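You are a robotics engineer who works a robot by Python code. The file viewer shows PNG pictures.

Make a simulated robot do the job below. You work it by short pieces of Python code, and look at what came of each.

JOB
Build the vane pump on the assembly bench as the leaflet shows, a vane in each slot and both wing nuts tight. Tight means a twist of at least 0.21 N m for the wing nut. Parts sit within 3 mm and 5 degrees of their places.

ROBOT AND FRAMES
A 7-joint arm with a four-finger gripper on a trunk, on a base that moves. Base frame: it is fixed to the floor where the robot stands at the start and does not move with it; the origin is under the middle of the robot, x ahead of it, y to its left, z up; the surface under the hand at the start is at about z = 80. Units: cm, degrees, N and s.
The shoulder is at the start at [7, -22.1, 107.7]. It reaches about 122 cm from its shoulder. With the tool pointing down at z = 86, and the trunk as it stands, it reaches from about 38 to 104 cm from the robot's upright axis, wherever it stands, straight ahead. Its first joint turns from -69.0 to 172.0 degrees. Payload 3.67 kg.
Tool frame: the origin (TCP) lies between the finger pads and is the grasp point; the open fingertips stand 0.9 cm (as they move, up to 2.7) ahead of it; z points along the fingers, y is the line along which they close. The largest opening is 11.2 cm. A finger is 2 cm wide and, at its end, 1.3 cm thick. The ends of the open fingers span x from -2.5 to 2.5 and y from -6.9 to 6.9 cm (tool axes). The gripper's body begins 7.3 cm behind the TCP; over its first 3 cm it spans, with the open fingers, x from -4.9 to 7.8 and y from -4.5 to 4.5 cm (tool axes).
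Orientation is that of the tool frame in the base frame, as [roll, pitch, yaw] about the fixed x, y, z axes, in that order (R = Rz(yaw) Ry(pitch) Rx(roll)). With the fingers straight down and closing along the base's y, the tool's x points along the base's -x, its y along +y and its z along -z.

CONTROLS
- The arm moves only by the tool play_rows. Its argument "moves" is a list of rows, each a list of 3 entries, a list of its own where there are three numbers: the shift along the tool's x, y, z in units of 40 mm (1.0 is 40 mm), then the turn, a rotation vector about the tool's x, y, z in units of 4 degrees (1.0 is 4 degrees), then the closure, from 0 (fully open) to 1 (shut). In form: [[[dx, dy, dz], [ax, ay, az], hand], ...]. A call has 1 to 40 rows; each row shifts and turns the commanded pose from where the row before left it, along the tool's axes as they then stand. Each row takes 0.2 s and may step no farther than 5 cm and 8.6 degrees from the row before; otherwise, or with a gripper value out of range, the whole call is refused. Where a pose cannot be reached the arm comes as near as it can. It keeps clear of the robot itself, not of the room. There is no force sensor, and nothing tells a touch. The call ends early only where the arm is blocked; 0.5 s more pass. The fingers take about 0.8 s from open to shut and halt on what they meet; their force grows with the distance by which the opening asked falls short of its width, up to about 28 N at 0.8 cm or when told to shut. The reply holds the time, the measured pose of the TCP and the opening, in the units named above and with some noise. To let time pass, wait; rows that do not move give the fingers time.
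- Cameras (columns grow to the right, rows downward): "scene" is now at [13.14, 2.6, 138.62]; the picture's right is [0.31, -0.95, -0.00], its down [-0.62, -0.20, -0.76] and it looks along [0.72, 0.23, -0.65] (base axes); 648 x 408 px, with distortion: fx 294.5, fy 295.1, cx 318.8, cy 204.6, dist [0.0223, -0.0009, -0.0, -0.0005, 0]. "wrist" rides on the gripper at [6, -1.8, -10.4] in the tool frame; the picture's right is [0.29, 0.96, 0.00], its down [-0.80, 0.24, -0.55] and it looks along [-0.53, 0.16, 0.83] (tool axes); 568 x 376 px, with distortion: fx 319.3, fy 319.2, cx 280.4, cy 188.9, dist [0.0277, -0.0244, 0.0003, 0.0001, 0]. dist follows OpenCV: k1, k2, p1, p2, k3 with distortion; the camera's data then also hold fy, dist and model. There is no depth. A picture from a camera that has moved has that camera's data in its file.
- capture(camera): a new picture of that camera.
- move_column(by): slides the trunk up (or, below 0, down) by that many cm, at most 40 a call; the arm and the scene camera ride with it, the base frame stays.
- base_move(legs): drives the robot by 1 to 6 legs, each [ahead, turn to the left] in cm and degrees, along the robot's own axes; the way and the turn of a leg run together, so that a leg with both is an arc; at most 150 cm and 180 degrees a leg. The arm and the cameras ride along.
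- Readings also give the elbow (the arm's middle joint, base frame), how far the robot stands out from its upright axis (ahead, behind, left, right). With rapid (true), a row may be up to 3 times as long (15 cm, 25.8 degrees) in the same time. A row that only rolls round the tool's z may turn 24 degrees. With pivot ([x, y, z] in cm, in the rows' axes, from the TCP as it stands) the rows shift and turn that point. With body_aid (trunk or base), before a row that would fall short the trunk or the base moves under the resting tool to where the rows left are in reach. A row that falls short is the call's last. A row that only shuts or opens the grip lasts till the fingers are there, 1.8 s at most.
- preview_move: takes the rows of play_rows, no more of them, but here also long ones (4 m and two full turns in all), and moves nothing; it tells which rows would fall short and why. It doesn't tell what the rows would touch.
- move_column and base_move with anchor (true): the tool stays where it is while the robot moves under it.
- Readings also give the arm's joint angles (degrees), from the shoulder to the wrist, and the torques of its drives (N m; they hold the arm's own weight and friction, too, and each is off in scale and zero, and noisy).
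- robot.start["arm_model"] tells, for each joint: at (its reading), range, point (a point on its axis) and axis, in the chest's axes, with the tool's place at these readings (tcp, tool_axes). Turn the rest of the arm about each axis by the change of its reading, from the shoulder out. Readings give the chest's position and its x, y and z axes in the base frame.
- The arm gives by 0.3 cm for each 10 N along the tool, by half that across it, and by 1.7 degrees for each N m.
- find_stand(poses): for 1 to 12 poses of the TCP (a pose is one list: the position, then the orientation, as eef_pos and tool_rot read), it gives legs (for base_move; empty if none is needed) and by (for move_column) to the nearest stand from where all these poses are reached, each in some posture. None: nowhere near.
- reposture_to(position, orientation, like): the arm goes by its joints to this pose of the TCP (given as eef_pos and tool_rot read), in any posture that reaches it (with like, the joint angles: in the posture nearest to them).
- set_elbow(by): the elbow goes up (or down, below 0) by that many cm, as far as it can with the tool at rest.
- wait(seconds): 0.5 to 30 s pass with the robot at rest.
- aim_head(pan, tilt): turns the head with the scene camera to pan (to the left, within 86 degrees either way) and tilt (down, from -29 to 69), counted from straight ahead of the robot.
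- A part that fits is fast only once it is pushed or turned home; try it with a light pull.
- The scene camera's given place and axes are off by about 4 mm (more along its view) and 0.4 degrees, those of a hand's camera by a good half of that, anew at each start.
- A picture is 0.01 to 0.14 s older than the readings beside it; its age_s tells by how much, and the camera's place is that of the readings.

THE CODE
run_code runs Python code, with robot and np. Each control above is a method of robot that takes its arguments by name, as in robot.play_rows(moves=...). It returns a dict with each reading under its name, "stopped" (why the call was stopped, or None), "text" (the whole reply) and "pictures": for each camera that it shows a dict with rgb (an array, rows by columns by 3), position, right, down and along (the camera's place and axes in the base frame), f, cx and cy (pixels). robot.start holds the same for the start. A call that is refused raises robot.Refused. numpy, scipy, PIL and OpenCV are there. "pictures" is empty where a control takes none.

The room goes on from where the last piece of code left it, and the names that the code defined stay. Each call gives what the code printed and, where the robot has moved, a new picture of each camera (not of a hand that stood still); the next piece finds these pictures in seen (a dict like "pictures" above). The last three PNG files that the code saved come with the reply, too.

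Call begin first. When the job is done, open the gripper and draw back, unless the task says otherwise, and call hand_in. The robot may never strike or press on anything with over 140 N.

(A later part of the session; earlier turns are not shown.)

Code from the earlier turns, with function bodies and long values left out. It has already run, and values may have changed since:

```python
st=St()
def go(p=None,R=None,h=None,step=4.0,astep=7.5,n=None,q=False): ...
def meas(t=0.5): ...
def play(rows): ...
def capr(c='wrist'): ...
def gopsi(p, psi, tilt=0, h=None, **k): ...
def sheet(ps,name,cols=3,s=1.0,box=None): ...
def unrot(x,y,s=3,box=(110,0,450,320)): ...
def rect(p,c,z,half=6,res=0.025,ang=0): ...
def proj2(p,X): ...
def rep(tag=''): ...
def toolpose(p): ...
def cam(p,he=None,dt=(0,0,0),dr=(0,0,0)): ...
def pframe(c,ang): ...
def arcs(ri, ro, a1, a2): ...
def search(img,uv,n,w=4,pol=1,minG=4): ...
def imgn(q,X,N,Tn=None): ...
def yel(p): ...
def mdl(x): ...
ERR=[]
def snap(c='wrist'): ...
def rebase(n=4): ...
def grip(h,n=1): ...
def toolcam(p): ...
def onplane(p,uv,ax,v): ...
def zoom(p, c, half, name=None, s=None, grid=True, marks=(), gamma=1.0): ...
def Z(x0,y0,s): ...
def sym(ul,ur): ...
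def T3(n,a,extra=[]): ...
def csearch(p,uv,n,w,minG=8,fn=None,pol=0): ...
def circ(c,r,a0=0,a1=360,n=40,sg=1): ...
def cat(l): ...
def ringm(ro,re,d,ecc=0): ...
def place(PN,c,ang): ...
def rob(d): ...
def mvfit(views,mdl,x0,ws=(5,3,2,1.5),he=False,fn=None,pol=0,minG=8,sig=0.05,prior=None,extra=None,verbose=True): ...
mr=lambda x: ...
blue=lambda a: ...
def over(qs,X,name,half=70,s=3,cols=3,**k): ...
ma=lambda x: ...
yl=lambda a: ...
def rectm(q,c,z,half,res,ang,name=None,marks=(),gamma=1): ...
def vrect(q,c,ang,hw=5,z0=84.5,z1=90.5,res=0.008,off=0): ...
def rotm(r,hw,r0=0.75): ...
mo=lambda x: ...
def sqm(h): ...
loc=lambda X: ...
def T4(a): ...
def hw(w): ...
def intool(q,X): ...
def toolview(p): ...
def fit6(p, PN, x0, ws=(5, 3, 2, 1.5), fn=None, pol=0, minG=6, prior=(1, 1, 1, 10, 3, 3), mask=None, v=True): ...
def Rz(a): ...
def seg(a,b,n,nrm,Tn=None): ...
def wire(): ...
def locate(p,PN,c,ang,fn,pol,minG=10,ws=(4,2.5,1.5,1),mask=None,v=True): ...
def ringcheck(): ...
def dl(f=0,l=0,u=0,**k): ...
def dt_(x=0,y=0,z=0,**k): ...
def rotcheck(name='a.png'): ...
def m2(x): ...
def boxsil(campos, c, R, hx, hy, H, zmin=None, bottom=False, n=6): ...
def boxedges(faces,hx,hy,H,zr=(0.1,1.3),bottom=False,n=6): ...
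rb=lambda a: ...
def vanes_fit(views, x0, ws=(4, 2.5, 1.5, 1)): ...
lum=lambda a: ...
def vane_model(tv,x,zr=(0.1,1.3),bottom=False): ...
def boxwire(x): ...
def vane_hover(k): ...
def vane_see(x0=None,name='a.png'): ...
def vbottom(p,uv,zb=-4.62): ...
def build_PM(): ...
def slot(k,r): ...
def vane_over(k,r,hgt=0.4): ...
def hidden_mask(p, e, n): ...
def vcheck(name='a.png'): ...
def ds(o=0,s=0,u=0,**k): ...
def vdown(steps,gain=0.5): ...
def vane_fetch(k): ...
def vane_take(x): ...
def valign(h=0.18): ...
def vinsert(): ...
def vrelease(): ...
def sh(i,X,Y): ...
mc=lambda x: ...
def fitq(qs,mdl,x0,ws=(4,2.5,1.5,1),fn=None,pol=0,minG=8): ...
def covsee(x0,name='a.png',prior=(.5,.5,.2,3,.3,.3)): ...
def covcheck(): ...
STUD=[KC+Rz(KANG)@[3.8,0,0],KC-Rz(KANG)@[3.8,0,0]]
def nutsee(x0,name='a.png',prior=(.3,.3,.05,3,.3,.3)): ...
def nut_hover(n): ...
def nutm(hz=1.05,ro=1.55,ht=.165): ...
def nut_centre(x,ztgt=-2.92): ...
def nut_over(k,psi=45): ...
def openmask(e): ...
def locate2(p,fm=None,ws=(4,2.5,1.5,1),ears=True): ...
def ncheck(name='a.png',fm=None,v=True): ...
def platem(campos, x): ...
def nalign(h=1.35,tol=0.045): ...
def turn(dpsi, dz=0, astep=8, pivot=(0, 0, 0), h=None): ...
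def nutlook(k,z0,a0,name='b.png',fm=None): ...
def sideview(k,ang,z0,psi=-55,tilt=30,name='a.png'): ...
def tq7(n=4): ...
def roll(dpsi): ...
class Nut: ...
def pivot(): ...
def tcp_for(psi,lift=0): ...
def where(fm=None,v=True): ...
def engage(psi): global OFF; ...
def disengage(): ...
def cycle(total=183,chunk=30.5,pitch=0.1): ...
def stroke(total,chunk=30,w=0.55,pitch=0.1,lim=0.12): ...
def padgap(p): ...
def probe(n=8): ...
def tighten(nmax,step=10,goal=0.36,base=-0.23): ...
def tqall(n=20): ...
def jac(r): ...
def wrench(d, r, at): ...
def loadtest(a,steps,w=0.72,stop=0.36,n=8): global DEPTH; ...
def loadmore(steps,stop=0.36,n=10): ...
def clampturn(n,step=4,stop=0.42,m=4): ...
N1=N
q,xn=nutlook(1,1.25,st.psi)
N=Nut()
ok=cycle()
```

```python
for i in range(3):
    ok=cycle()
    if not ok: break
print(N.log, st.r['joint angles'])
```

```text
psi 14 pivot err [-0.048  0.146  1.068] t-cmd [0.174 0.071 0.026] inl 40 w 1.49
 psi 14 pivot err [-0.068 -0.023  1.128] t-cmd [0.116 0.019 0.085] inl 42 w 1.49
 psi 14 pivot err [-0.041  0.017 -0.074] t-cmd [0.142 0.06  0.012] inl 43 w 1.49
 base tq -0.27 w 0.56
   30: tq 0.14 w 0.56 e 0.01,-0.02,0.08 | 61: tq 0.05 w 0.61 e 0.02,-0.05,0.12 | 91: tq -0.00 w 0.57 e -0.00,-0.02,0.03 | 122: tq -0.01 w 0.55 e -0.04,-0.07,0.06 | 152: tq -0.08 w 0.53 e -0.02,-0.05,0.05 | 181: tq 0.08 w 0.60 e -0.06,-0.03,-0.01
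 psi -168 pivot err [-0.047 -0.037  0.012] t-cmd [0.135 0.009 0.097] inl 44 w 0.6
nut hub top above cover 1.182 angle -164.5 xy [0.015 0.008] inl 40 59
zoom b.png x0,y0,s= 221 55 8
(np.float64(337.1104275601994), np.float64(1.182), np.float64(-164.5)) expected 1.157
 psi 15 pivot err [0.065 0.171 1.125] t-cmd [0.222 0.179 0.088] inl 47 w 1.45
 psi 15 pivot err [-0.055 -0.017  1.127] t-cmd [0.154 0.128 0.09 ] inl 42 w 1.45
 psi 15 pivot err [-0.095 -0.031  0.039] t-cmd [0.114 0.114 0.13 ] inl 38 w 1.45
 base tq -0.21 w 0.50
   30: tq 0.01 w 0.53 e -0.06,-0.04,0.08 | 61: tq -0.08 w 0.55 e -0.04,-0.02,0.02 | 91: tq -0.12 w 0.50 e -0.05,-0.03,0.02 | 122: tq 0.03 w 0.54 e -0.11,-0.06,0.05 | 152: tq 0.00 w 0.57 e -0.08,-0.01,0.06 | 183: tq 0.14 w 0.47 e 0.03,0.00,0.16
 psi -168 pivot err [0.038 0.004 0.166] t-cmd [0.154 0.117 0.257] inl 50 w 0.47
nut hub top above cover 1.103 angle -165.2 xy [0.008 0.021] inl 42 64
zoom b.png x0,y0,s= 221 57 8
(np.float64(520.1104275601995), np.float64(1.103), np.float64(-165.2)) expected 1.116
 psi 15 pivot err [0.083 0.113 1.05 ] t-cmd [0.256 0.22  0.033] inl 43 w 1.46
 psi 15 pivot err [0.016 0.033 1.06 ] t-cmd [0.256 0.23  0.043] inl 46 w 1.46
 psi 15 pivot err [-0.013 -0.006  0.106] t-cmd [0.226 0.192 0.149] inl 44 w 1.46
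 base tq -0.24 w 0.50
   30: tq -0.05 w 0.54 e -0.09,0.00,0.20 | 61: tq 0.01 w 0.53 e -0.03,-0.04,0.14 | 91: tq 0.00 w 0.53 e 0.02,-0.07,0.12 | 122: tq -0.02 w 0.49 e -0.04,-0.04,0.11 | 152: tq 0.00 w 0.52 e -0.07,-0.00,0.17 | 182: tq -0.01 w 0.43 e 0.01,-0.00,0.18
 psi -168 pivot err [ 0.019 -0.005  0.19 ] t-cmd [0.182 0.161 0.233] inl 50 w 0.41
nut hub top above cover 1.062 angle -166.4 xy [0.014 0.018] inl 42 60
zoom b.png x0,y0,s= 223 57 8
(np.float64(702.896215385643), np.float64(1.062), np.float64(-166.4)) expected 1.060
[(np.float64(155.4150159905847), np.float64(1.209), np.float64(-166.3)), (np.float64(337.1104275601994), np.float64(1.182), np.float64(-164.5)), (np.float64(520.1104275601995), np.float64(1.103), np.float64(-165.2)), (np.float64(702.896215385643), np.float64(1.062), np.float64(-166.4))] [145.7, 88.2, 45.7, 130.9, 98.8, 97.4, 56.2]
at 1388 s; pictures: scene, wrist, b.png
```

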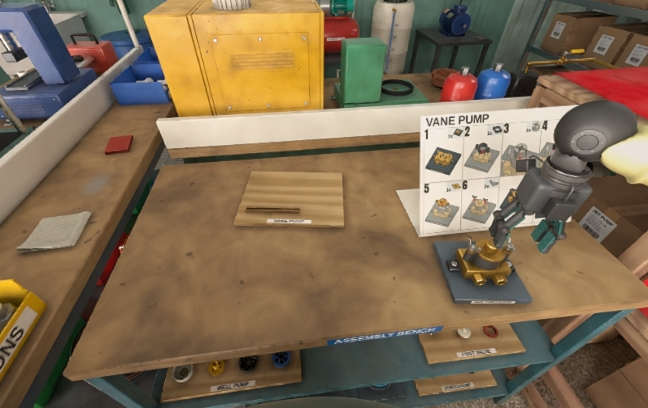

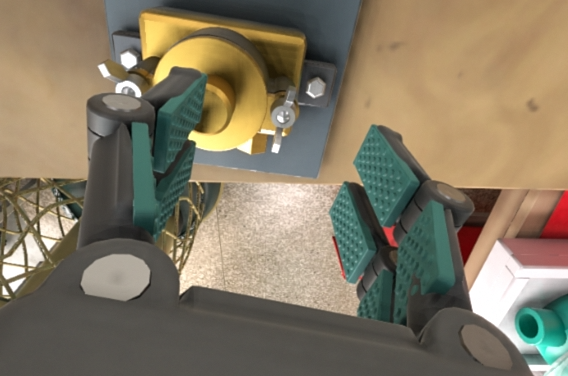

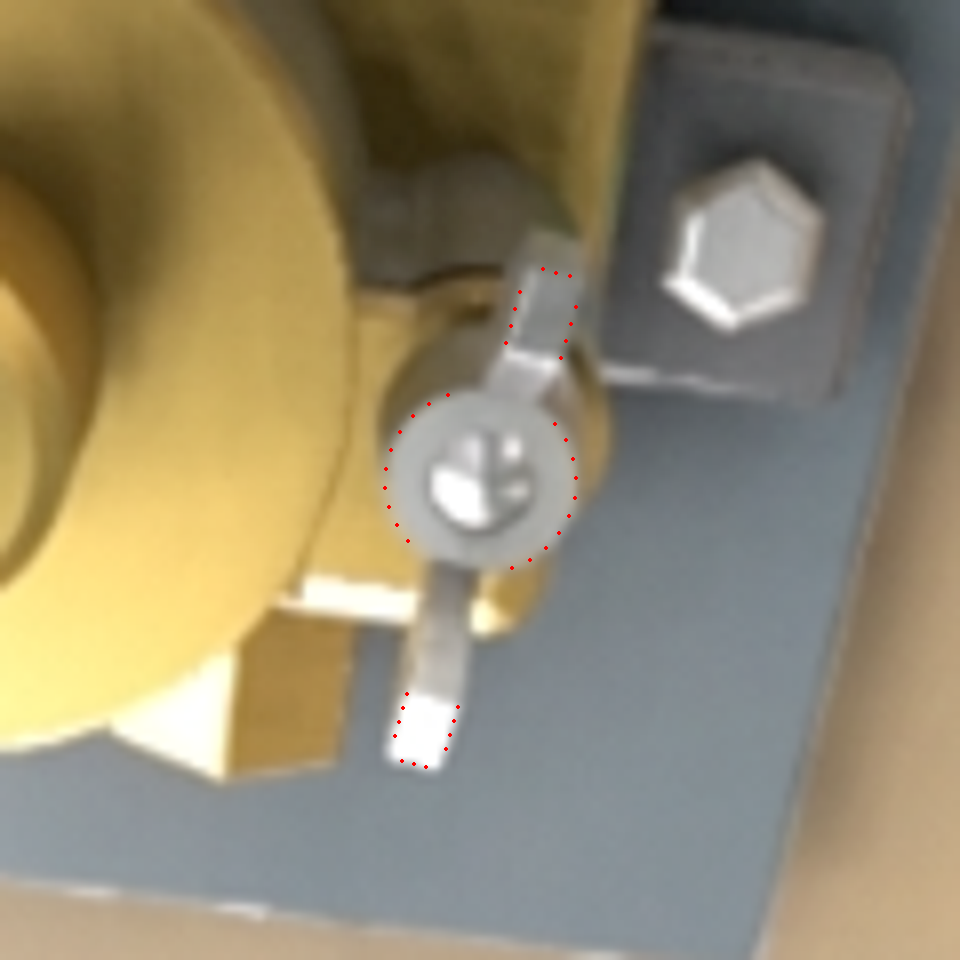

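```python
print(np.mean(ERR[-6:],0))
rebase(6); OFF=np.array([0.1,0.0,0.05])
for i in range(3):
    ok=cycle()
    if not ok: break
print(N.log, st.r['joint angles'])
```

```text
[ 0.161  0.173  0.183  0.117  0.085 -0.041]
rebase [ 0.161  0.173  0.183  0.117  0.085 -0.041]
 psi 14 pivot err [-0.093  0.161  1.048] t-cmd [ 0.007  0.16  -0.002] inl 36 w 1.49
 psi 14 pivot err [-0.006  0.069  0.996] t-cmd [ 0.02   0.197 -0.054] inl 42 w 1.49
 psi 14 pivot err [-0.004  0.023  0.085] t-cmd [0.021 0.152 0.03 ] inl 41 w 1.49
 base tq -0.20 w 0.52
   30: tq 0.01 w 0.51 e -0.01,0.05,0.11 | 61: tq -0.07 w 0.56 e -0.03,-0.05,0.12 | 91: tq -0.04 w 0.56 e -0.02,-0.07,0.08 | 122: tq -0.05 w 0.56 e -0.04,-0.04,0.08 | 152: tq -0.03 w 0.56 e -0.06,-0.03,0.12 | 181: tq -0.02 w 0.56 e -0.09,-0.04,0.12
 psi -168 pivot err [-0.087 -0.012  0.162] t-cmd [-0.11   0.099  0.108] inl 45 w 0.56
nut hub top above cover 0.986 angle -164.6 xy [0.021 0.018] inl 41 54
zoom b.png x0,y0,s= 220 55 8
(np.float64(884.5401210605056), np.float64(0.986), np.float64(-164.6)) expected 1.010
 psi 15 pivot err [-0.003  0.034  1.132] t-cmd [0.034 0.17  0.017] inl 38 w 1.48
 psi 15 pivot err [-0.09   0.141 -0.021] t-cmd [-0.052  0.277 -0.005] inl 37 w 1.48
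 base tq -0.23 w 0.55
   30: tq 0.07 w 0.62 e -0.05,-0.00,0.04 | 61: tq 0.07 w 0.62 e -0.07,-0.01,0.06 | 91: tq 0.09 w 0.62 e 0.01,-0.00,0.15 | 122: tq 0.12 w 0.62 e -0.01,-0.07,0.09 | 152: tq -0.13 w 0.62 e -0.07,0.03,0.12 | 183: tq 0.11 w 0.60 e 0.02,0.03,0.17
 psi -168 pivot err [0.019 0.03  0.16 ] t-cmd [-0.024  0.145  0.177] inl 50 w 0.6
nut hub top above cover 0.962 angle -163.1 xy [0.02 0.01] inl 41 58
zoom b.png x0,y0,s= 223 56 8
(np.float64(1067.5401210605055), np.float64(0.962), np.float64(-163.1)) expected 0.950
 psi 17 pivot err [-0.013  0.124  1.224] t-cmd [0.023 0.275 0.125] inl 39 w 1.46
 psi 17 pivot err [-0.013  0.031  1.256] t-cmd [0.013 0.281 0.156] inl 40 w 1.46
 psi 17 pivot err [ 0.015  0.004 -0.002] t-cmd [0.041 0.254 0.155] inl 38 w 1.46
 base tq -0.15 w 0.58
   30: tq -0.04 w 0.61 e 0.03,0.05,0.05 | 61: tq -0.03 w 0.61 e 0.08,-0.02,0.05 | 91: tq -0.04 w 0.57 e -0.01,0.05,-0.05 | 122: tq -0.12 w 0.62 e -0.06,0.02,-0.01 | 152: tq -0.09 w 0.62 e -0.07,-0.00,0.00 | 183: tq 0.05 w 0.62 e 0.05,0.01,0.09
 psi -166 pivot err [0.072 0.005 0.151] t-cmd [0.098 0.25  0.307] inl 46 w 0.62
nut hub top above cover 0.896 angle -161.7 xy [0.014 0.016] inl 40 61
zoom b.png x0,y0,s= 222 57 8
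(np.float64(1250.5401210605055), np.float64(0.896), np.float64(-161.7)) expected 0.904
[(np.float64(155.4150159905847), np.float64(1.209), np.float64(-166.3)), (np.float64(337.1104275601994), np.float64(1.182), np.float64(-164.5)), (np.float64(520.1104275601995), np.float64(1.103), np.float64(-165.2)), (np.float64(702.896215385643), np.float64(1.062), np.float64(-166.4)), (np.float64(884.5401210605056), np.float64(0.986), np.float64(-164.6)), (np.float64(1067.5401210605055), np.float64(0.962), np.float64(-163.1)), (np.float64(1250.5401210605055), np.float64(0.896), np.float64(-161.7))] [149.2, 88.2, 41.8, 130.9, 98.8, 97.2, 54.4]
at 1487 s; pictures: scene, wrist, b.png
```

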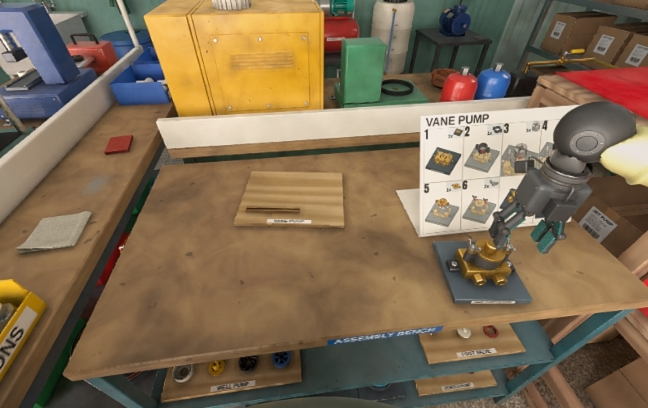

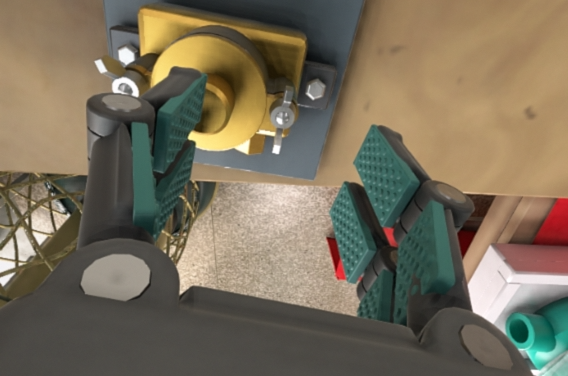

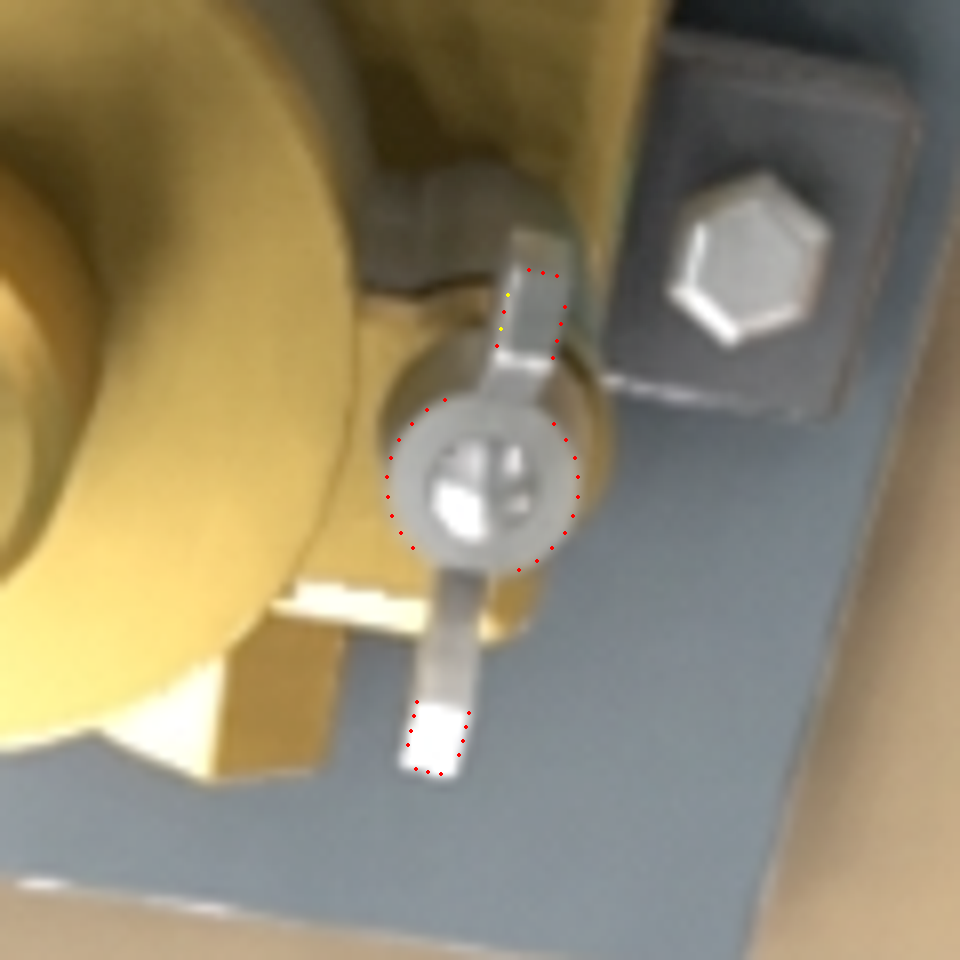

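```python
DEPTH=0.5
rebase(4); OFF=np.array([0.0,0.05,0.0])
ok=cycle(chunk=15.25)
print(ok, N.total, st.psi)
```

```text
rebase [ 0.063  0.249  0.185  0.153  0.266 -0.287]
 psi 18 pivot err [ 0.01  -0.019  1.126] t-cmd [0.011 0.028 0.026] inl 38 w 1.48
 psi 18 pivot err [0.022 0.014 0.056] t-cmd [0.023 0.059 0.083] inl 37 w 1.48
 base tq -0.17 w 0.58
 RESISTS
   15: tq -0.06 w 0.54 e 0.02,0.02,-0.07 | 30: tq -0.03 w 0.57 e -0.03,0.03,0.00 | 45: tq -0.03 w 0.57 e 0.02,0.02,-0.01 | 61: tq -0.06 w 0.57 e -0.01,0.05,0.02 | 76: tq -0.05 w 0.58 e -0.02,0.09,-0.01 | 91: tq -0.15 w 0.57 e 0.04,0.03,0.03 | 106: tq -0.03 w 0.65 e 0.02,0.00,0.05 | 122: tq 0.03 w 0.69 e 0.04,-0.01,0.04 | 137: tq 0.11 w 0.70 e -0.01,-0.06,0.06
 psi -119 pivot err [-0.009 -0.065  0.055] t-cmd [-0.023  0.029  0.082] inl 69 w 0.68
False 1387.7901210605055 -118.95855673427172
at 1522 s; pictures: scene, wrist
```

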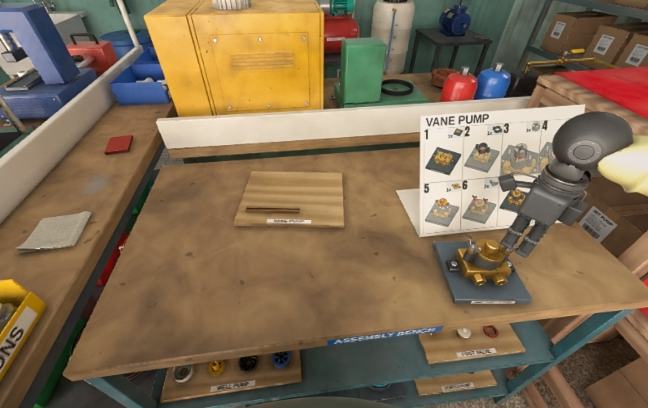

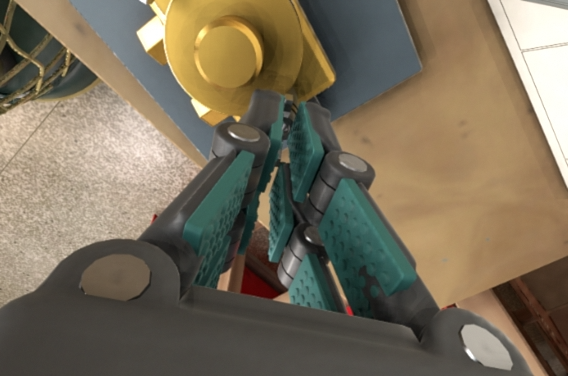

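```python
grip(hw(1.2)); turn(5,0,pivot=pivot()); N.total-=5
BASE=tqall(24); print(BASE)
where()
grip(1.0); where()
clampturn(10,step=4,stop=0.42)
```

```text
[ 21.733 -27.933  16.82   -1.287  -0.059   0.365  -0.215]
 psi -114 pivot err [-0.028 -0.013  0.035] t-cmd [-0.041  0.08   0.061] inl 71 w 1.17
 psi -114 pivot err [ 0.033 -0.024  0.049] t-cmd [0.022 0.069 0.075] inl 72 w 0.3
psi -118.0  j7 0.13 (first 0.15) about stud 0.15 F [-1.7 -0.2  1. ] gap 11.08 e [ 0.02 -0.03  0.05]
psi -122.0  j7 0.06 (first 0.00) about stud 0.07 F [-2.5 -0.6 -1.7] gap 11.02 e [ 0.02 -0.03  0.05]
psi -126.0  j7 -0.01 (first 0.01) about stud 0.01 F [-5.5 -3.  -1.1] gap 11.20 e [ 0.02 -0.04  0.05]
psi -130.0  j7 0.02 (first 0.10) about stud 0.03 F [-5.3 -2.7  1.1] gap 11.40 e [ 0.01 -0.04  0.06]
psi -134.0  j7 0.05 (first -0.01) about stud 0.07 F [-7.1 -2.1 -1.5] gap 11.30 e [ 0.01 -0.04  0.05]
psi -138.0  j7 0.13 (first 0.06) about stud 0.14 F [-6.  -2.8 -1.5] gap 11.33 e [ 0.01 -0.04  0.05]
psi -142.0  j7 0.11 (first 0.17) about stud 0.12 F [-3.5 -0.8 -0.7] gap 11.41 e [ 0.01 -0.03  0.09]
psi -146.0  j7 0.12 (first 0.23) about stud 0.14 F [-3.7  1.5 -1.9] gap 11.05 e [-0.   -0.02  0.09]
psi -150.0  j7 0.09 (first 0.22) about stud 0.13 F [-4.2  2.3 -2.1] gap 11.35 e [-0.02 -0.02  0.04]
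psi -154.0  j7 0.13 (first 0.34) about stud 0.14 F [-3.1 -0.1 -2.3] gap 11.49 e [-0.02 -0.04  0.02]
at 1568 s; pictures: scene, wrist
```

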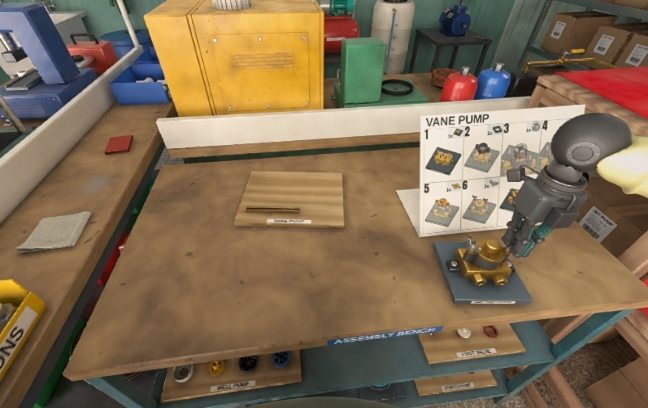

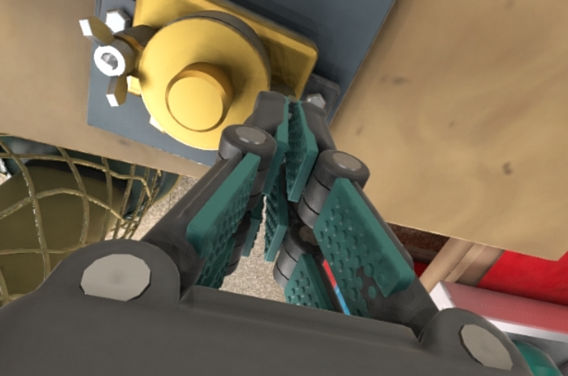

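```python
clampturn(3,step=4,stop=0.42)
turn(0.5,0,pivot=pivot()); grip(hw(0.9)); N.z=0.86; q,xn=disengage(); print(N.log[-1])
```

```text
psi -158.0  j7 0.16 (first 0.20) about stud 0.18 F [-3.9  1.3 -1.2] gap 11.76 e [-0.03 -0.02  0.  ]
psi -162.0  j7 0.19 (first 0.39) about stud 0.19 F [-3.8 -0.4 -1.3] gap 11.62 e [-0.02 -0.01  0.04]
psi -166.0  j7 0.18 (first 0.16) about stud 0.16 F [-2.6 -1.7 -1. ] gap 11.33 e [-0.01 -0.02  0.04]
nut hub top above cover 0.881 angle -165.8 xy [0.024 0.016] inl 42 60
zoom b.png x0,y0,s= 221 55 8
(np.float64(1434.7901210605055), np.float64(0.881), np.float64(-165.8))
at 1581 s; pictures: scene, wrist, b.png
```

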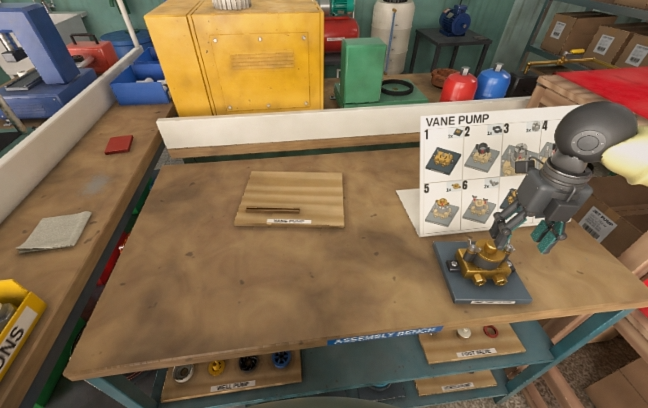

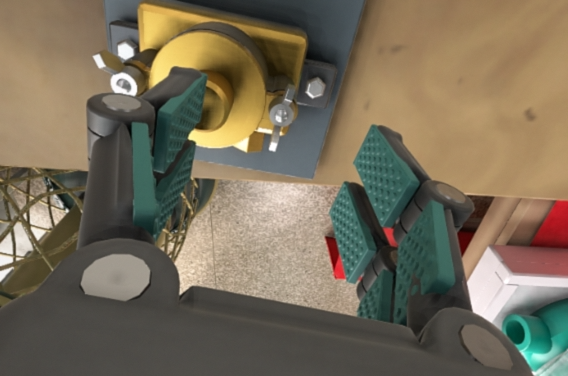

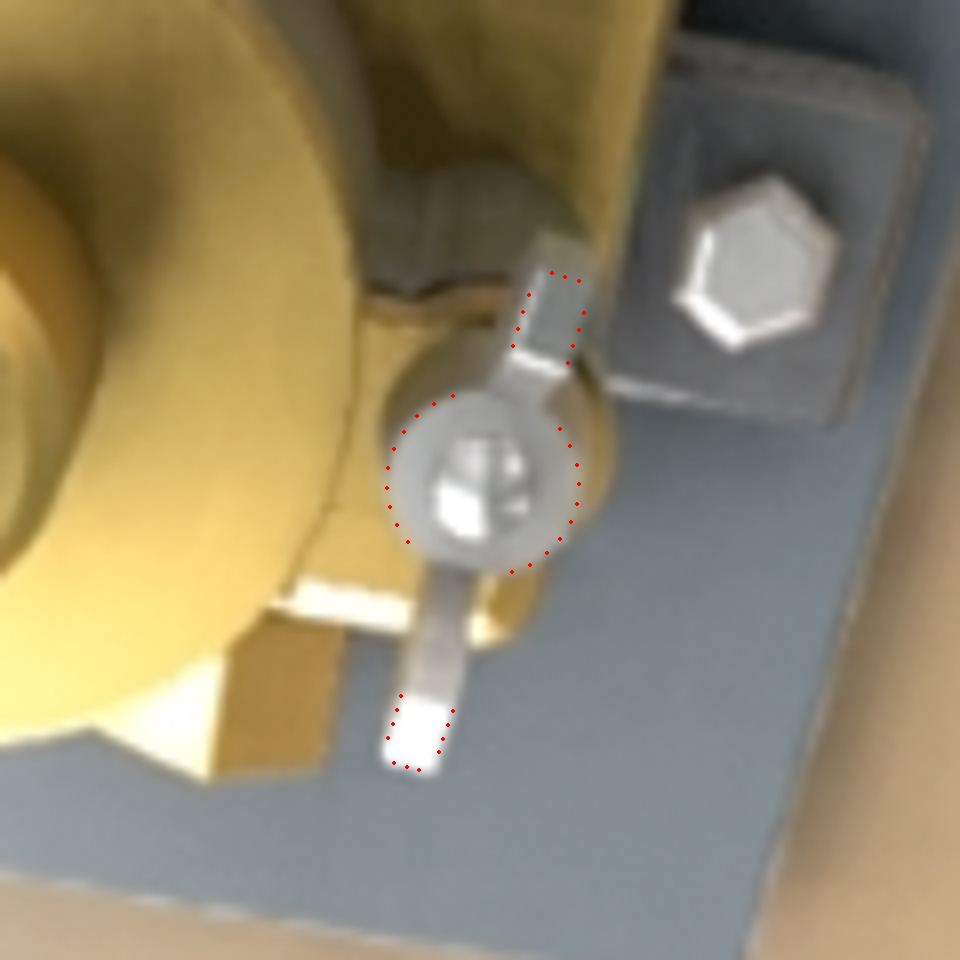

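```python
DEPTH=0.48; N.z=0.86
engage(N.ang+180)
BASE=tqall(20); print(BASE)
grip(1.0); where()
clampturn(16,step=5,stop=0.33)
```

```text
psi 14 pivot err [-0.008  0.103  1.106] t-cmd [-0.001  0.138  0.019] inl 38 w 1.48
 psi 14 pivot err [-0.013  0.101  1.111] t-cmd [-0.013  0.218  0.024] inl 34 w 1.48
 psi 14 pivot err [-0.029 -0.061  1.095] t-cmd [-0.039  0.137  0.008] inl 40 w 1.48
 psi 14 pivot err [-0.017 -0.018 -0.066] t-cmd [-0.027  0.18  -0.058] inl 36 w 1.48
[ 22.662 -27.152  17.574  -1.585  -0.085   0.413  -0.199]
 psi 14 pivot err [-0.024  0.033 -0.055] t-cmd [-0.036  0.234 -0.047] inl 40 w 0.33
psi 9.2  j7 0.14 (first 0.33) about stud 0.16 F [ 1.5 -2.1  2.2] gap 12.68 e [-0.02  0.02 -0.04]
psi 4.2  j7 0.12 (first 0.19) about stud 0.16 F [ 0.1 -4.5  1.7] gap 12.78 e [-0.02  0.03 -0.02]
psi -0.8  j7 0.15 (first 0.16) about stud 0.17 F [ 1.6 -2.3  0.7] gap 12.73 e [-0.02  0.02 -0.01]
psi -5.8  j7 0.14 (first 0.11) about stud 0.16 F [ 2.8 -4.2 -1.7] gap 12.48 e [-0.01  0.03 -0.02]
psi -10.8  j7 0.04 (first 0.04) about stud 0.08 F [-0.3 -6.1  2.3] gap 12.48 e [-0.02  0.02 -0.01]
psi -15.8  j7 0.06 (first 0.10) about stud 0.10 F [-0.8 -5.6  2.2] gap 12.53 e [-0.01  0.03  0.  ]
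psi -20.8  j7 0.09 (first 0.04) about stud 0.14 F [-0.4 -6.7  1.7] gap 12.53 e [ 0.    0.02 -0.  ]
psi -25.8  j7 0.09 (first 0.03) about stud 0.15 F [-0.6 -7.5  2.5] gap 12.51 e [ 0.01  0.03 -0.  ]
psi -30.8  j7 0.08 (first 0.30) about stud 0.12 F [-0.  -6.7  0.6] gap 12.53 e [ 0.    0.03 -0.01]
psi -35.8  j7 0.20 (first 0.23) about stud 0.23 F [ 2.1 -7.1  1.1] gap 12.67 e [ 0.01  0.04 -0.01]
psi -40.8  j7 0.06 (first 0.24) about stud 0.11 F [-0.  -7.3  1.9] gap 12.59 e [0.   0.03 0.01]
psi -45.8  j7 0.17 (first 0.25) about stud 0.21 F [ 0.3 -7.5 -1.1] gap 12.53 e [ 0.02  0.03 -0.01]
psi -50.8  j7 0.15 (first 0.38) about stud 0.19 F [ 0.1 -8.4  1.7] gap 12.61 e [ 0.01  0.03 -0.  ]
psi -55.8  j7 0.24 (first 0.35) about stud 0.27 F [-0.1 -7.4  1.2] gap 12.65 e [ 0.03  0.   -0.01]
psi -60.8  j7 0.12 (first 0.09) about stud 0.16 F [-2.3 -9.9  2.1] gap 12.59 e [ 0.03  0.   -0.03]
psi -65.8  j7 0.24 (first 0.55) about stud 0.28 F [-1.2 -8.7  1.5] gap 12.46 e [ 0.04 -0.01 -0.03]
at 1652 s; pictures: scene, wrist
```

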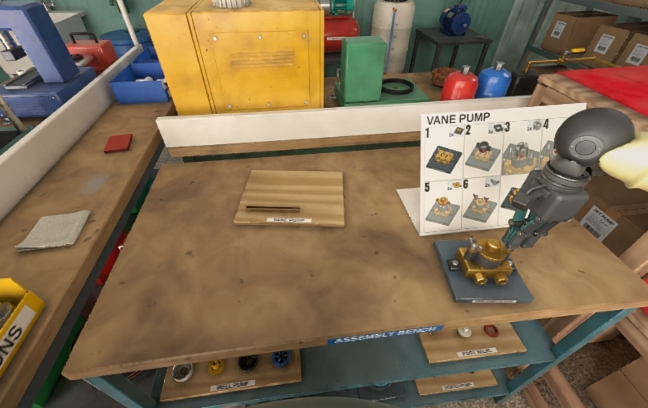

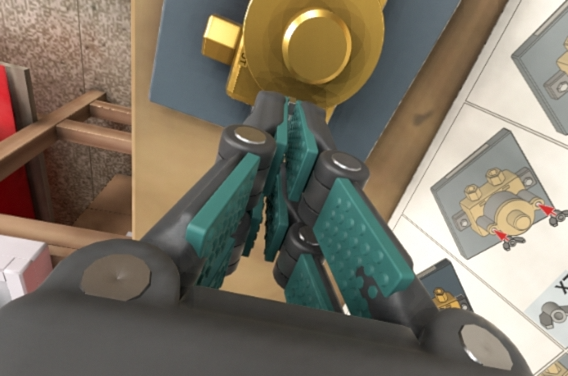

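```python
clampturn(14,step=3,stop=0.42,m=6)
```

```text
psi -68.8  j7 0.19 (first 0.37) about stud 0.23 F [ -1.3 -10.    2.3] gap 12.51 e [ 0.04 -0.01 -0.03]
psi -71.8  j7 0.21 (first 0.30) about stud 0.22 F [ 1.2 -7.7  1.9] gap 12.30 e [ 0.05 -0.01 -0.04]
psi -74.8  j7 0.20 (first 0.44) about stud 0.20 F [ 1.5 -7.4  2.1] gap 12.31 e [ 0.05 -0.02 -0.02]
psi -77.8  j7 0.18 (first 0.34) about stud 0.18 F [ 1.2 -8.   1.6] gap 12.31 e [ 0.04 -0.03 -0.01]
psi -80.8  j7 0.15 (first 0.35) about stud 0.15 F [ 0.8 -7.2  1.5] gap 12.24 e [ 0.06 -0.04 -0.03]
psi -83.8  j7 0.13 (first 0.30) about stud 0.15 F [-1.5 -5.9  1.3] gap 11.91 e [ 0.03 -0.05 -0.02]
psi -86.8  j7 0.23 (first 0.31) about stud 0.22 F [ 0.6 -4.9  0.6] gap 11.97 e [ 0.04 -0.04 -0.01]
psi -89.8  j7 0.22 (first 0.34) about stud 0.23 F [-0.9 -5.5  0.8] gap 12.03 e [ 0.03 -0.06 -0.03]
psi -92.8  j7 0.27 (first 0.55) about stud 0.28 F [-1.1 -4.6  1.1] gap 11.95 e [ 0.03 -0.06 -0.02]
psi -95.8  j7 0.21 (first 0.44) about stud 0.21 F [-0.5 -4.8  0.5] gap 11.68 e [ 0.03 -0.07 -0.02]
psi -98.8  j7 0.19 (first 0.24) about stud 0.18 F [-0.6 -5.3  0.9] gap 11.67 e [ 0.01 -0.06 -0.02]
psi -101.8  j7 0.27 (first 0.30) about stud 0.26 F [-0.3 -4.5  0.7] gap 11.43 e [ 0.02 -0.06 -0.01]
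psi -104.8  j7 0.30 (first 0.54) about stud 0.29 F [-0.3 -4.3  1.1] gap 11.31 e [ 0.01 -0.07 -0.01]
psi -107.8  j7 0.30 (first 0.43) about stud 0.29 F [-0.1 -4.4  0.9] gap 11.36 e [ 0.01 -0.08 -0.  ]
at 1708 s; pictures: scene, wrist
```

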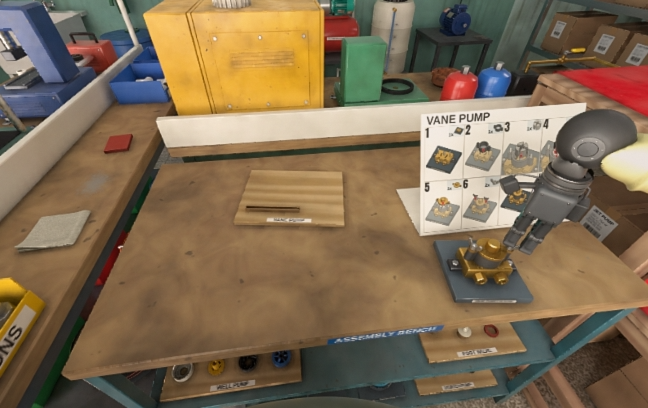

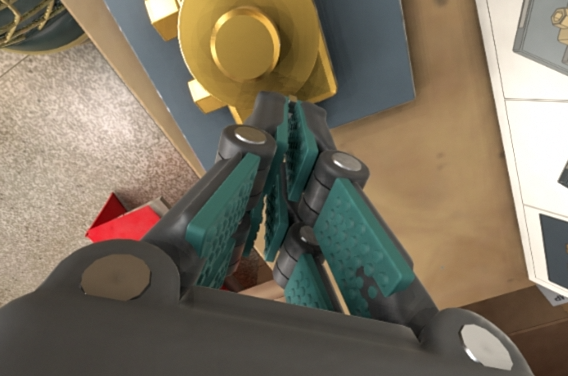

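```python
clampturn(16,step=2,stop=0.44,m=6); print(N.total)
```

```text
psi -109.8  j7 0.23 (first 0.45) about stud 0.21 F [ 0.4 -4.7  1. ] gap 11.34 e [ 0.   -0.08  0.01]
psi -111.8  j7 0.31 (first 0.52) about stud 0.29 F [-0.3 -4.7  1.3] gap 11.42 e [ 0.01 -0.07 -0.  ]
psi -113.8  j7 0.29 (first 0.53) about stud 0.28 F [-0.7 -3.9  0.4] gap 11.18 e [-0.01 -0.09 -0.  ]
psi -115.8  j7 0.28 (first 0.51) about stud 0.28 F [-1.5 -2.5  0.2] gap 11.34 e [-0.02 -0.09 -0.01]
psi -117.8  j7 0.22 (first 0.44) about stud 0.22 F [-1.7 -2.7 -0.4] gap 11.37 e [-0.03 -0.1  -0.02]
psi -119.8  j7 0.43 (first 0.70) about stud 0.43 F [-0.3  1.5 -0.2] gap 11.44 e [-0.02 -0.08 -0.01]
psi -121.8  j7 0.62 (first 0.69) about stud 0.64 F [-2.4  0.8 -0.4] gap 12.19 e [-0.03 -0.09  0.01]
1570.7901210605055
at 1736 s; pictures: scene, wrist
```

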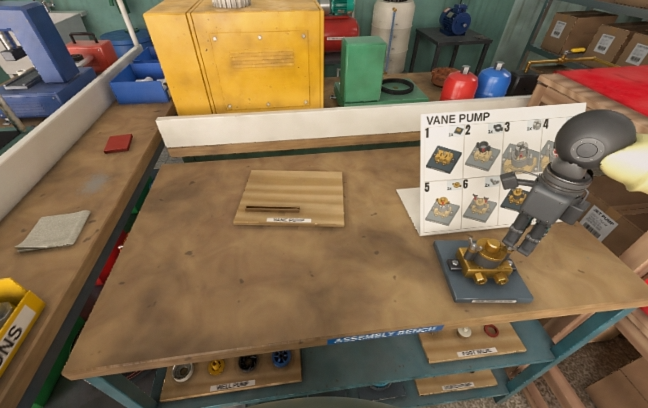

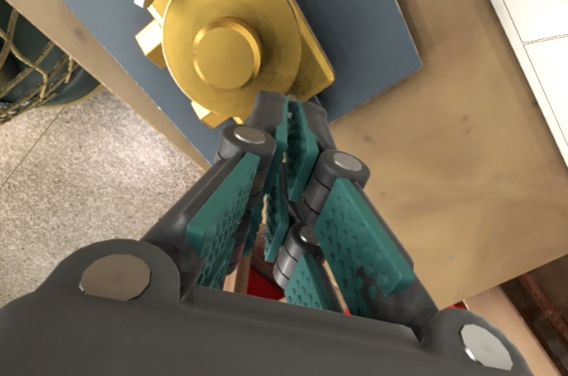

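```python
T=tqall(16)-BASE; W=wrench(T,st.r,STUD[1]+[0,0,1.4]); print('held j7 %.2f about stud %.2f'%(T[6],-W[5]),W[:3].round(1))
turn(1.0,0,pivot=pivot()); grip(hw(0.9)); N.z=0.83; q,xn=disengage(); print(N.log[-1])
T=tqall(16)-BASE; print('free again',T.round(2))
```

```text
held j7 0.71 about stud 0.74 [-2.9  0.4 -0.1]
nut hub top above cover 0.891 angle -119.2 xy [-0.011  0.019] inl 27 68
zoom b.png x0,y0,s= 220 55 8
(np.float64(1570.7901210605055), np.float64(0.891), np.float64(-119.2))
free again [-1.16 -0.98 -0.36 -0.37  0.04 -0.03 -0.  ]
at 1757 s; pictures: scene, wrist, b.png
```

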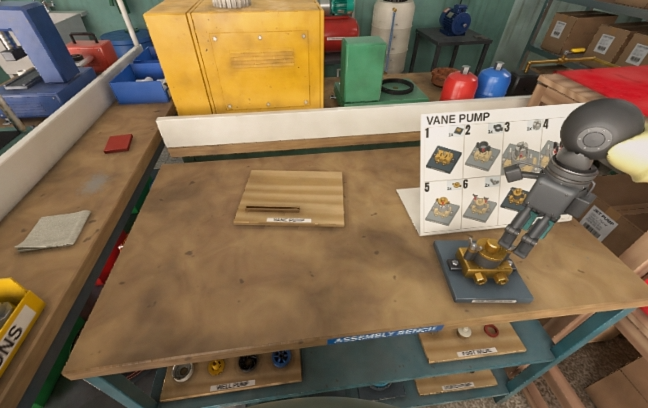

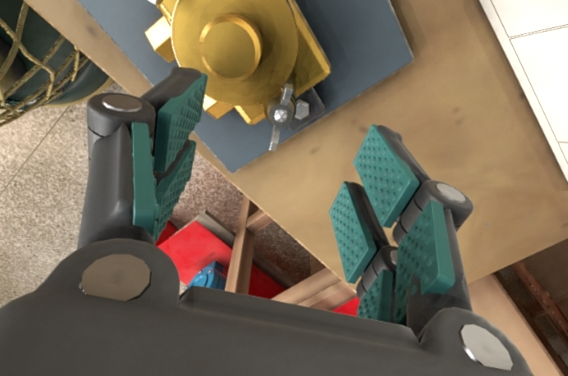

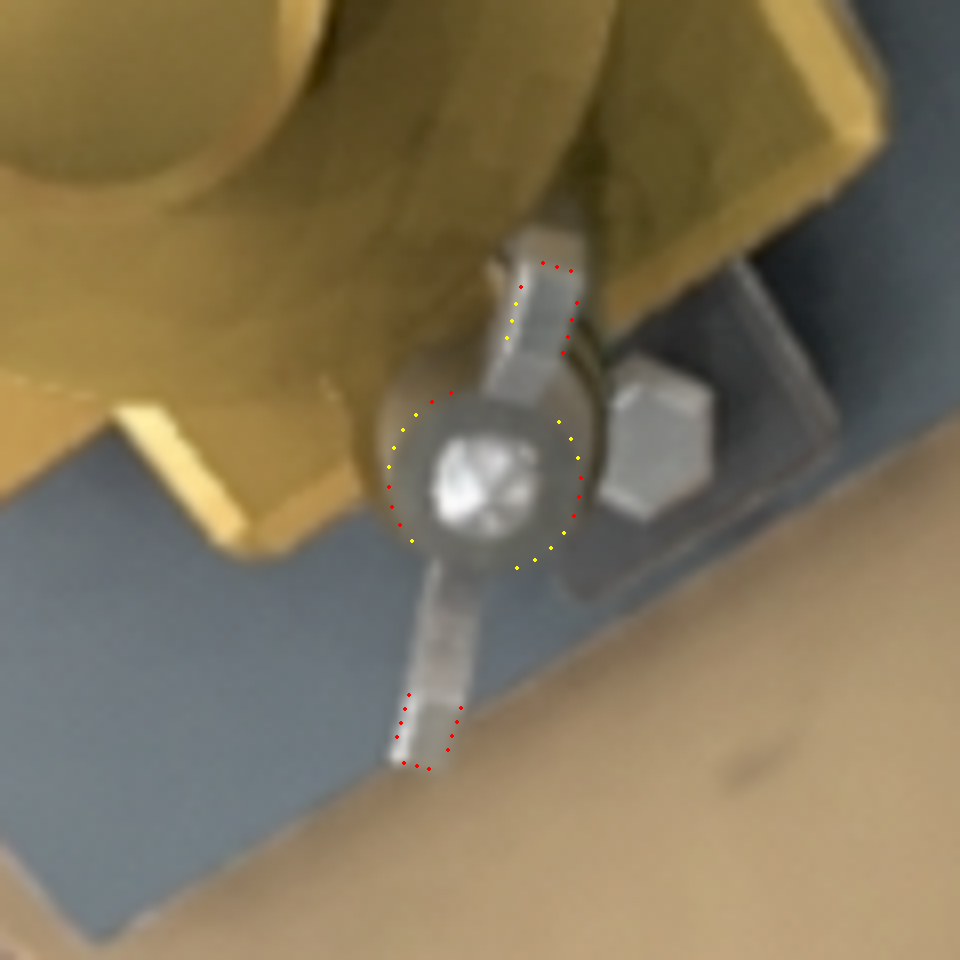

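```python
N2=N
go(st.p+[0,0,1.0],q=True); roll(-166-st.psi)
go(np.r_[tcp_for(-166)[:2],st.p[2]-0.8],q=True)
q,xn=nutlook(1,0.84,-119.2,'a.png')
q,xn=nutlook(0,0.84,-133.3,'b.png')
print(N1.__dict__)
```

```text
nut hub top above cover 0.862 angle -119.0 xy [-0.001  0.015] inl 40 62
zoom a.png x0,y0,s= 226 53 8
nut hub top above cover 0.834 angle -131.8 xy [0.028 0.033] inl 27 67
zoom b.png x0,y0,s= 70 24 8
{'k': 0, 'ang': np.float64(-133.29610733522958), 'z': 0.85, 's': 0.85, 'log': [(150, np.float64(1.185), np.float64(-162.1)), (333.0, np.float64(1.152), np.float64(-161.1)), (516.0, np.float64(1.086), np.float64(-163.9)), (699.0, np.float64(1.037), np.float64(-164.6)), (882.0, np.float64(1.014), np.float64(-165.8)), (np.float64(1064.159904993921), np.float64(0.929), np.float64(-165.2)), (np.float64(1246.9196542056093), np.float64(0.886), np.float64(-165.3)), (np.float64(1449.71965420561), np.float64(0.861), np.float64(-183.2)), (np.float64(1521.71965420561), np.float64(0.852), np.float64(-74.6)), (np.float64(1561.71965420561), np.float64(0.809), np.float64(-133.3))], 'total': np.float64(1561.71965420561)}
at 1760 s; pictures: scene, wrist, a.png, b.png
```

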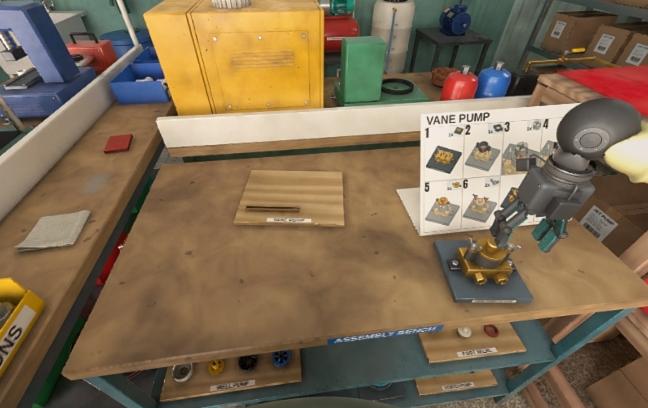

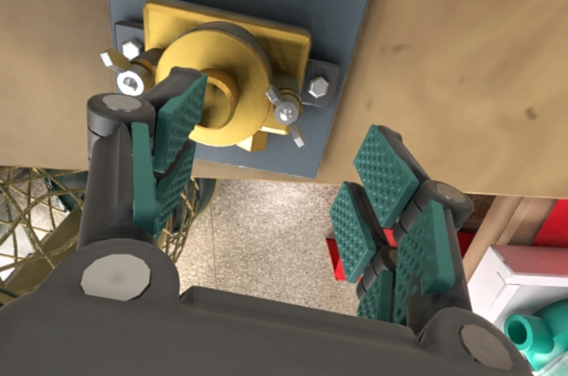

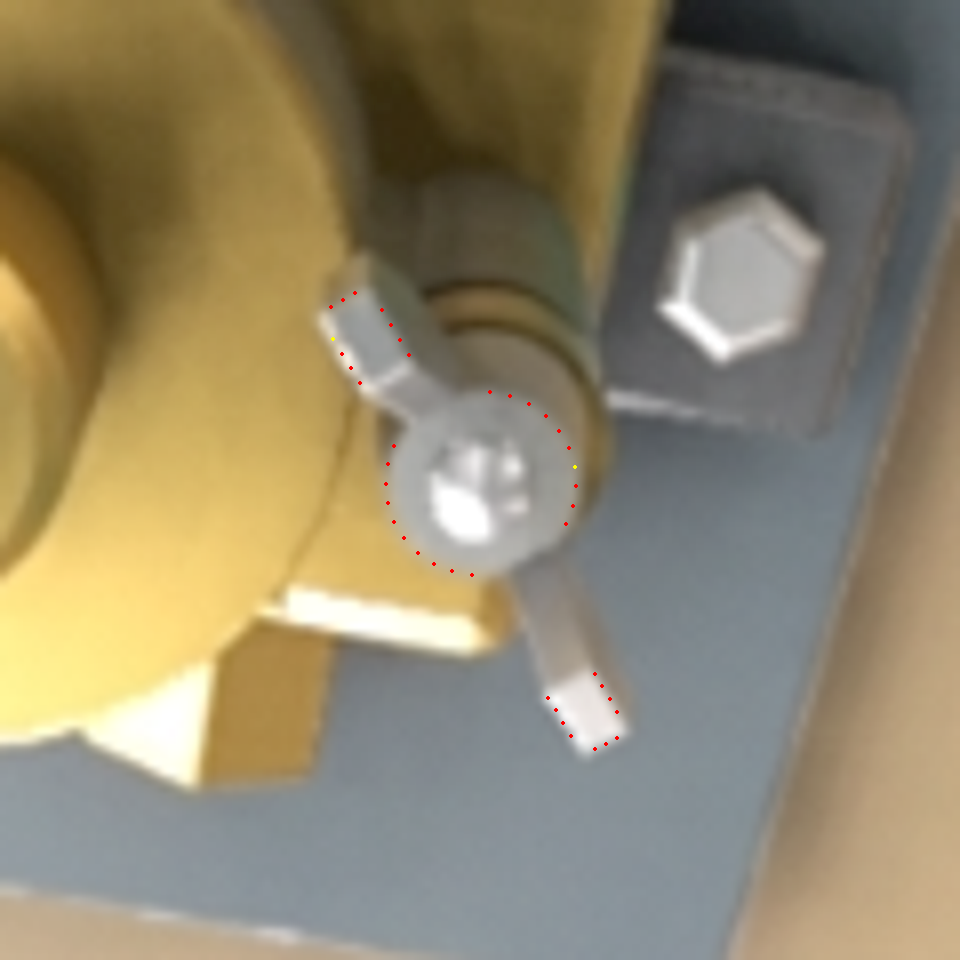

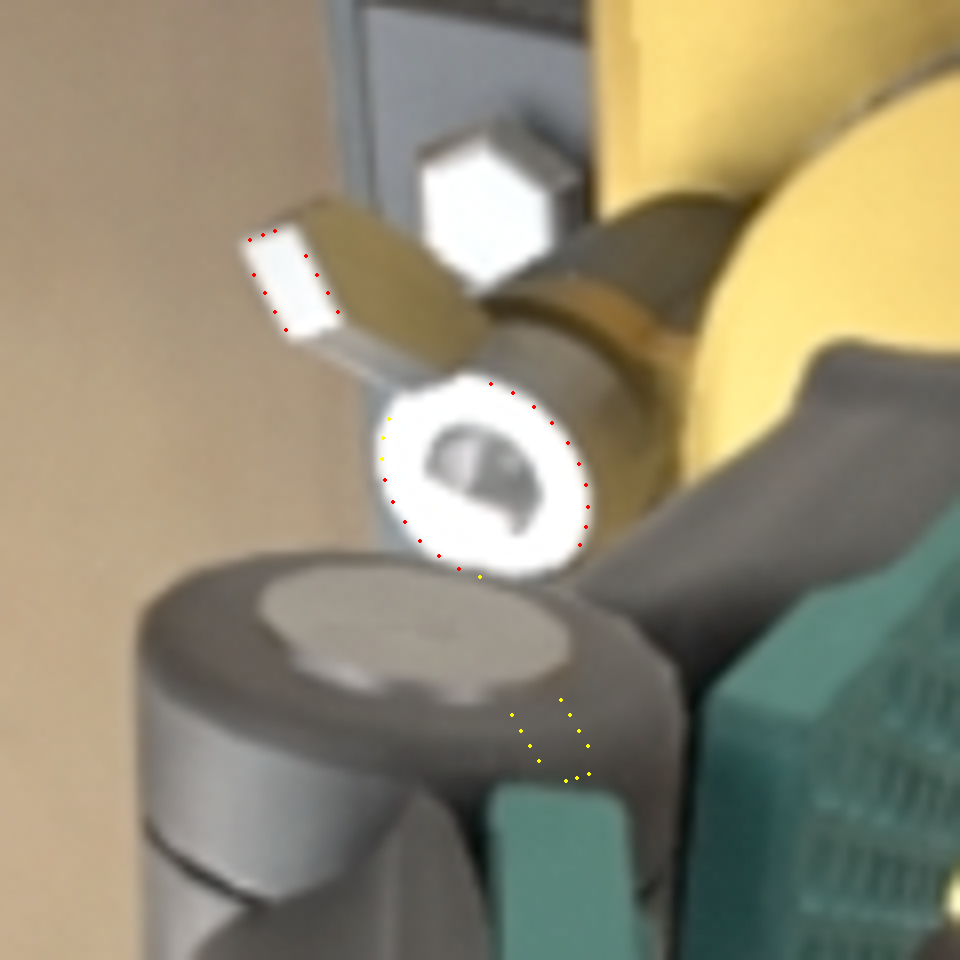

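```python
N=N1; N.z=0.84; DEPTH=0.48
go([*st.p[:2],97],q=True); rebase(4); OFF=np.array([0.0,0.0,0.0])
a=-133.3
gopsi([*tcp_for(a)[:2],97],a)
go(tcp_for(a,1.7),q=True,step=1.5)
q,xn=nutlook(0,0.84,a,'a.png'); a=xn[3]
print(st.r['joint angles'])
```

```text
rebase [-0.083  0.099  0.016  0.461  0.419  0.34 ]
nut hub top above cover 0.778 angle -133.3 xy [0.019 0.002] inl 35 66
zoom a.png x0,y0,s= 209 86 8
[144.4, 75.3, 42.9, 132.0, 103.0, 86.9, 30.3]
at 1763 s; pictures: scene, wrist, a.png
```

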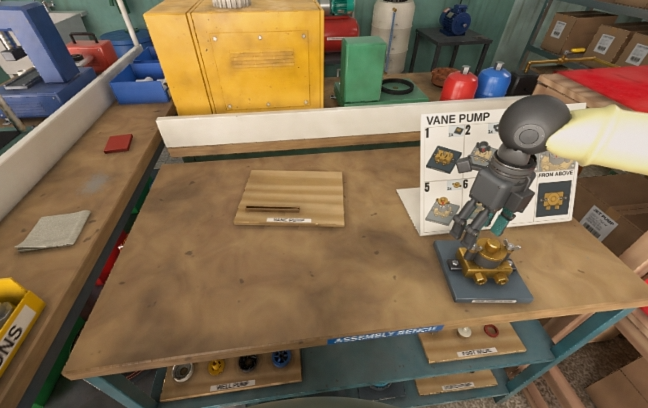

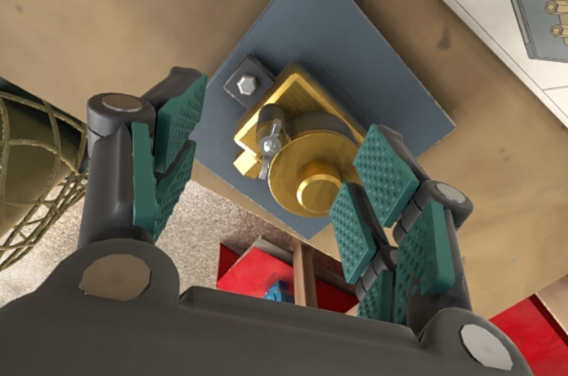

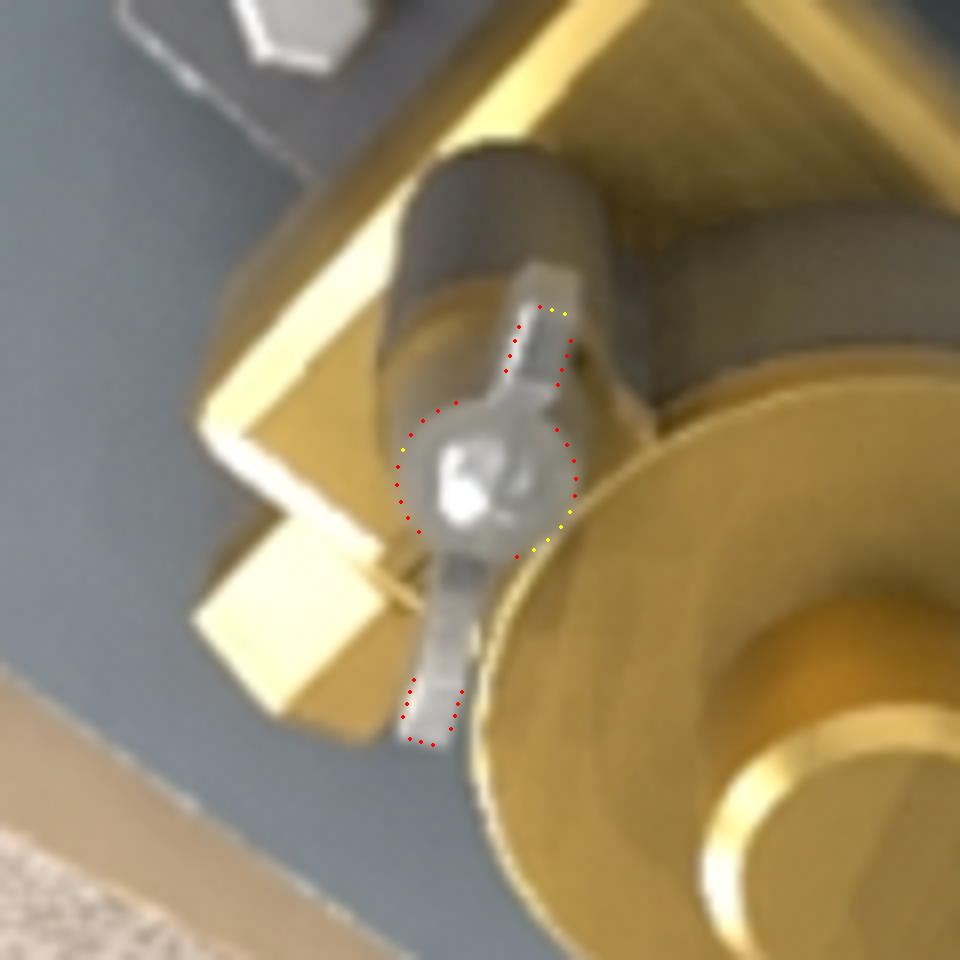

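```python
engage(-133.8)
BASE=tqall(20); print(BASE)
grip(1.0); where(); T=tqall(8)-BASE; print('clamped j7 %.2f'%T[6])
if T[6]<0.42: clampturn(6,step=1,stop=0.42,m=8)
```

```text
psi -134 pivot err [0.044 0.136 1.217] t-cmd [0.049 0.131 0.117] inl 24 w 1.44
 psi -134 pivot err [ 0.027 -0.03   1.138] t-cmd [0.067 0.074 0.038] inl 25 w 1.44
 psi -134 pivot err [ 0.09  -0.066  0.099] t-cmd [0.131 0.037 0.137] inl 19 w 1.44
[ 25.87  -22.222  16.012  -3.543  -0.332   0.601  -0.262]
 psi -134 pivot err [-0.031  0.065  0.007] t-cmd [0.006 0.173 0.045] inl 22 w 0.36
clamped j7 0.29
psi -134.8  j7 0.50 (first 0.53) about stud 0.53 F [ 0.8 -4.2  3.2] gap 13.00 e [-0.03  0.01 -0.08]
psi -135.8  j7 0.71 (first 0.56) about stud 0.74 F [ 1.  -4.8  3.3] gap 13.35 e [-0.07  0.06 -0.05]
at 1793 s; pictures: scene, wrist
```

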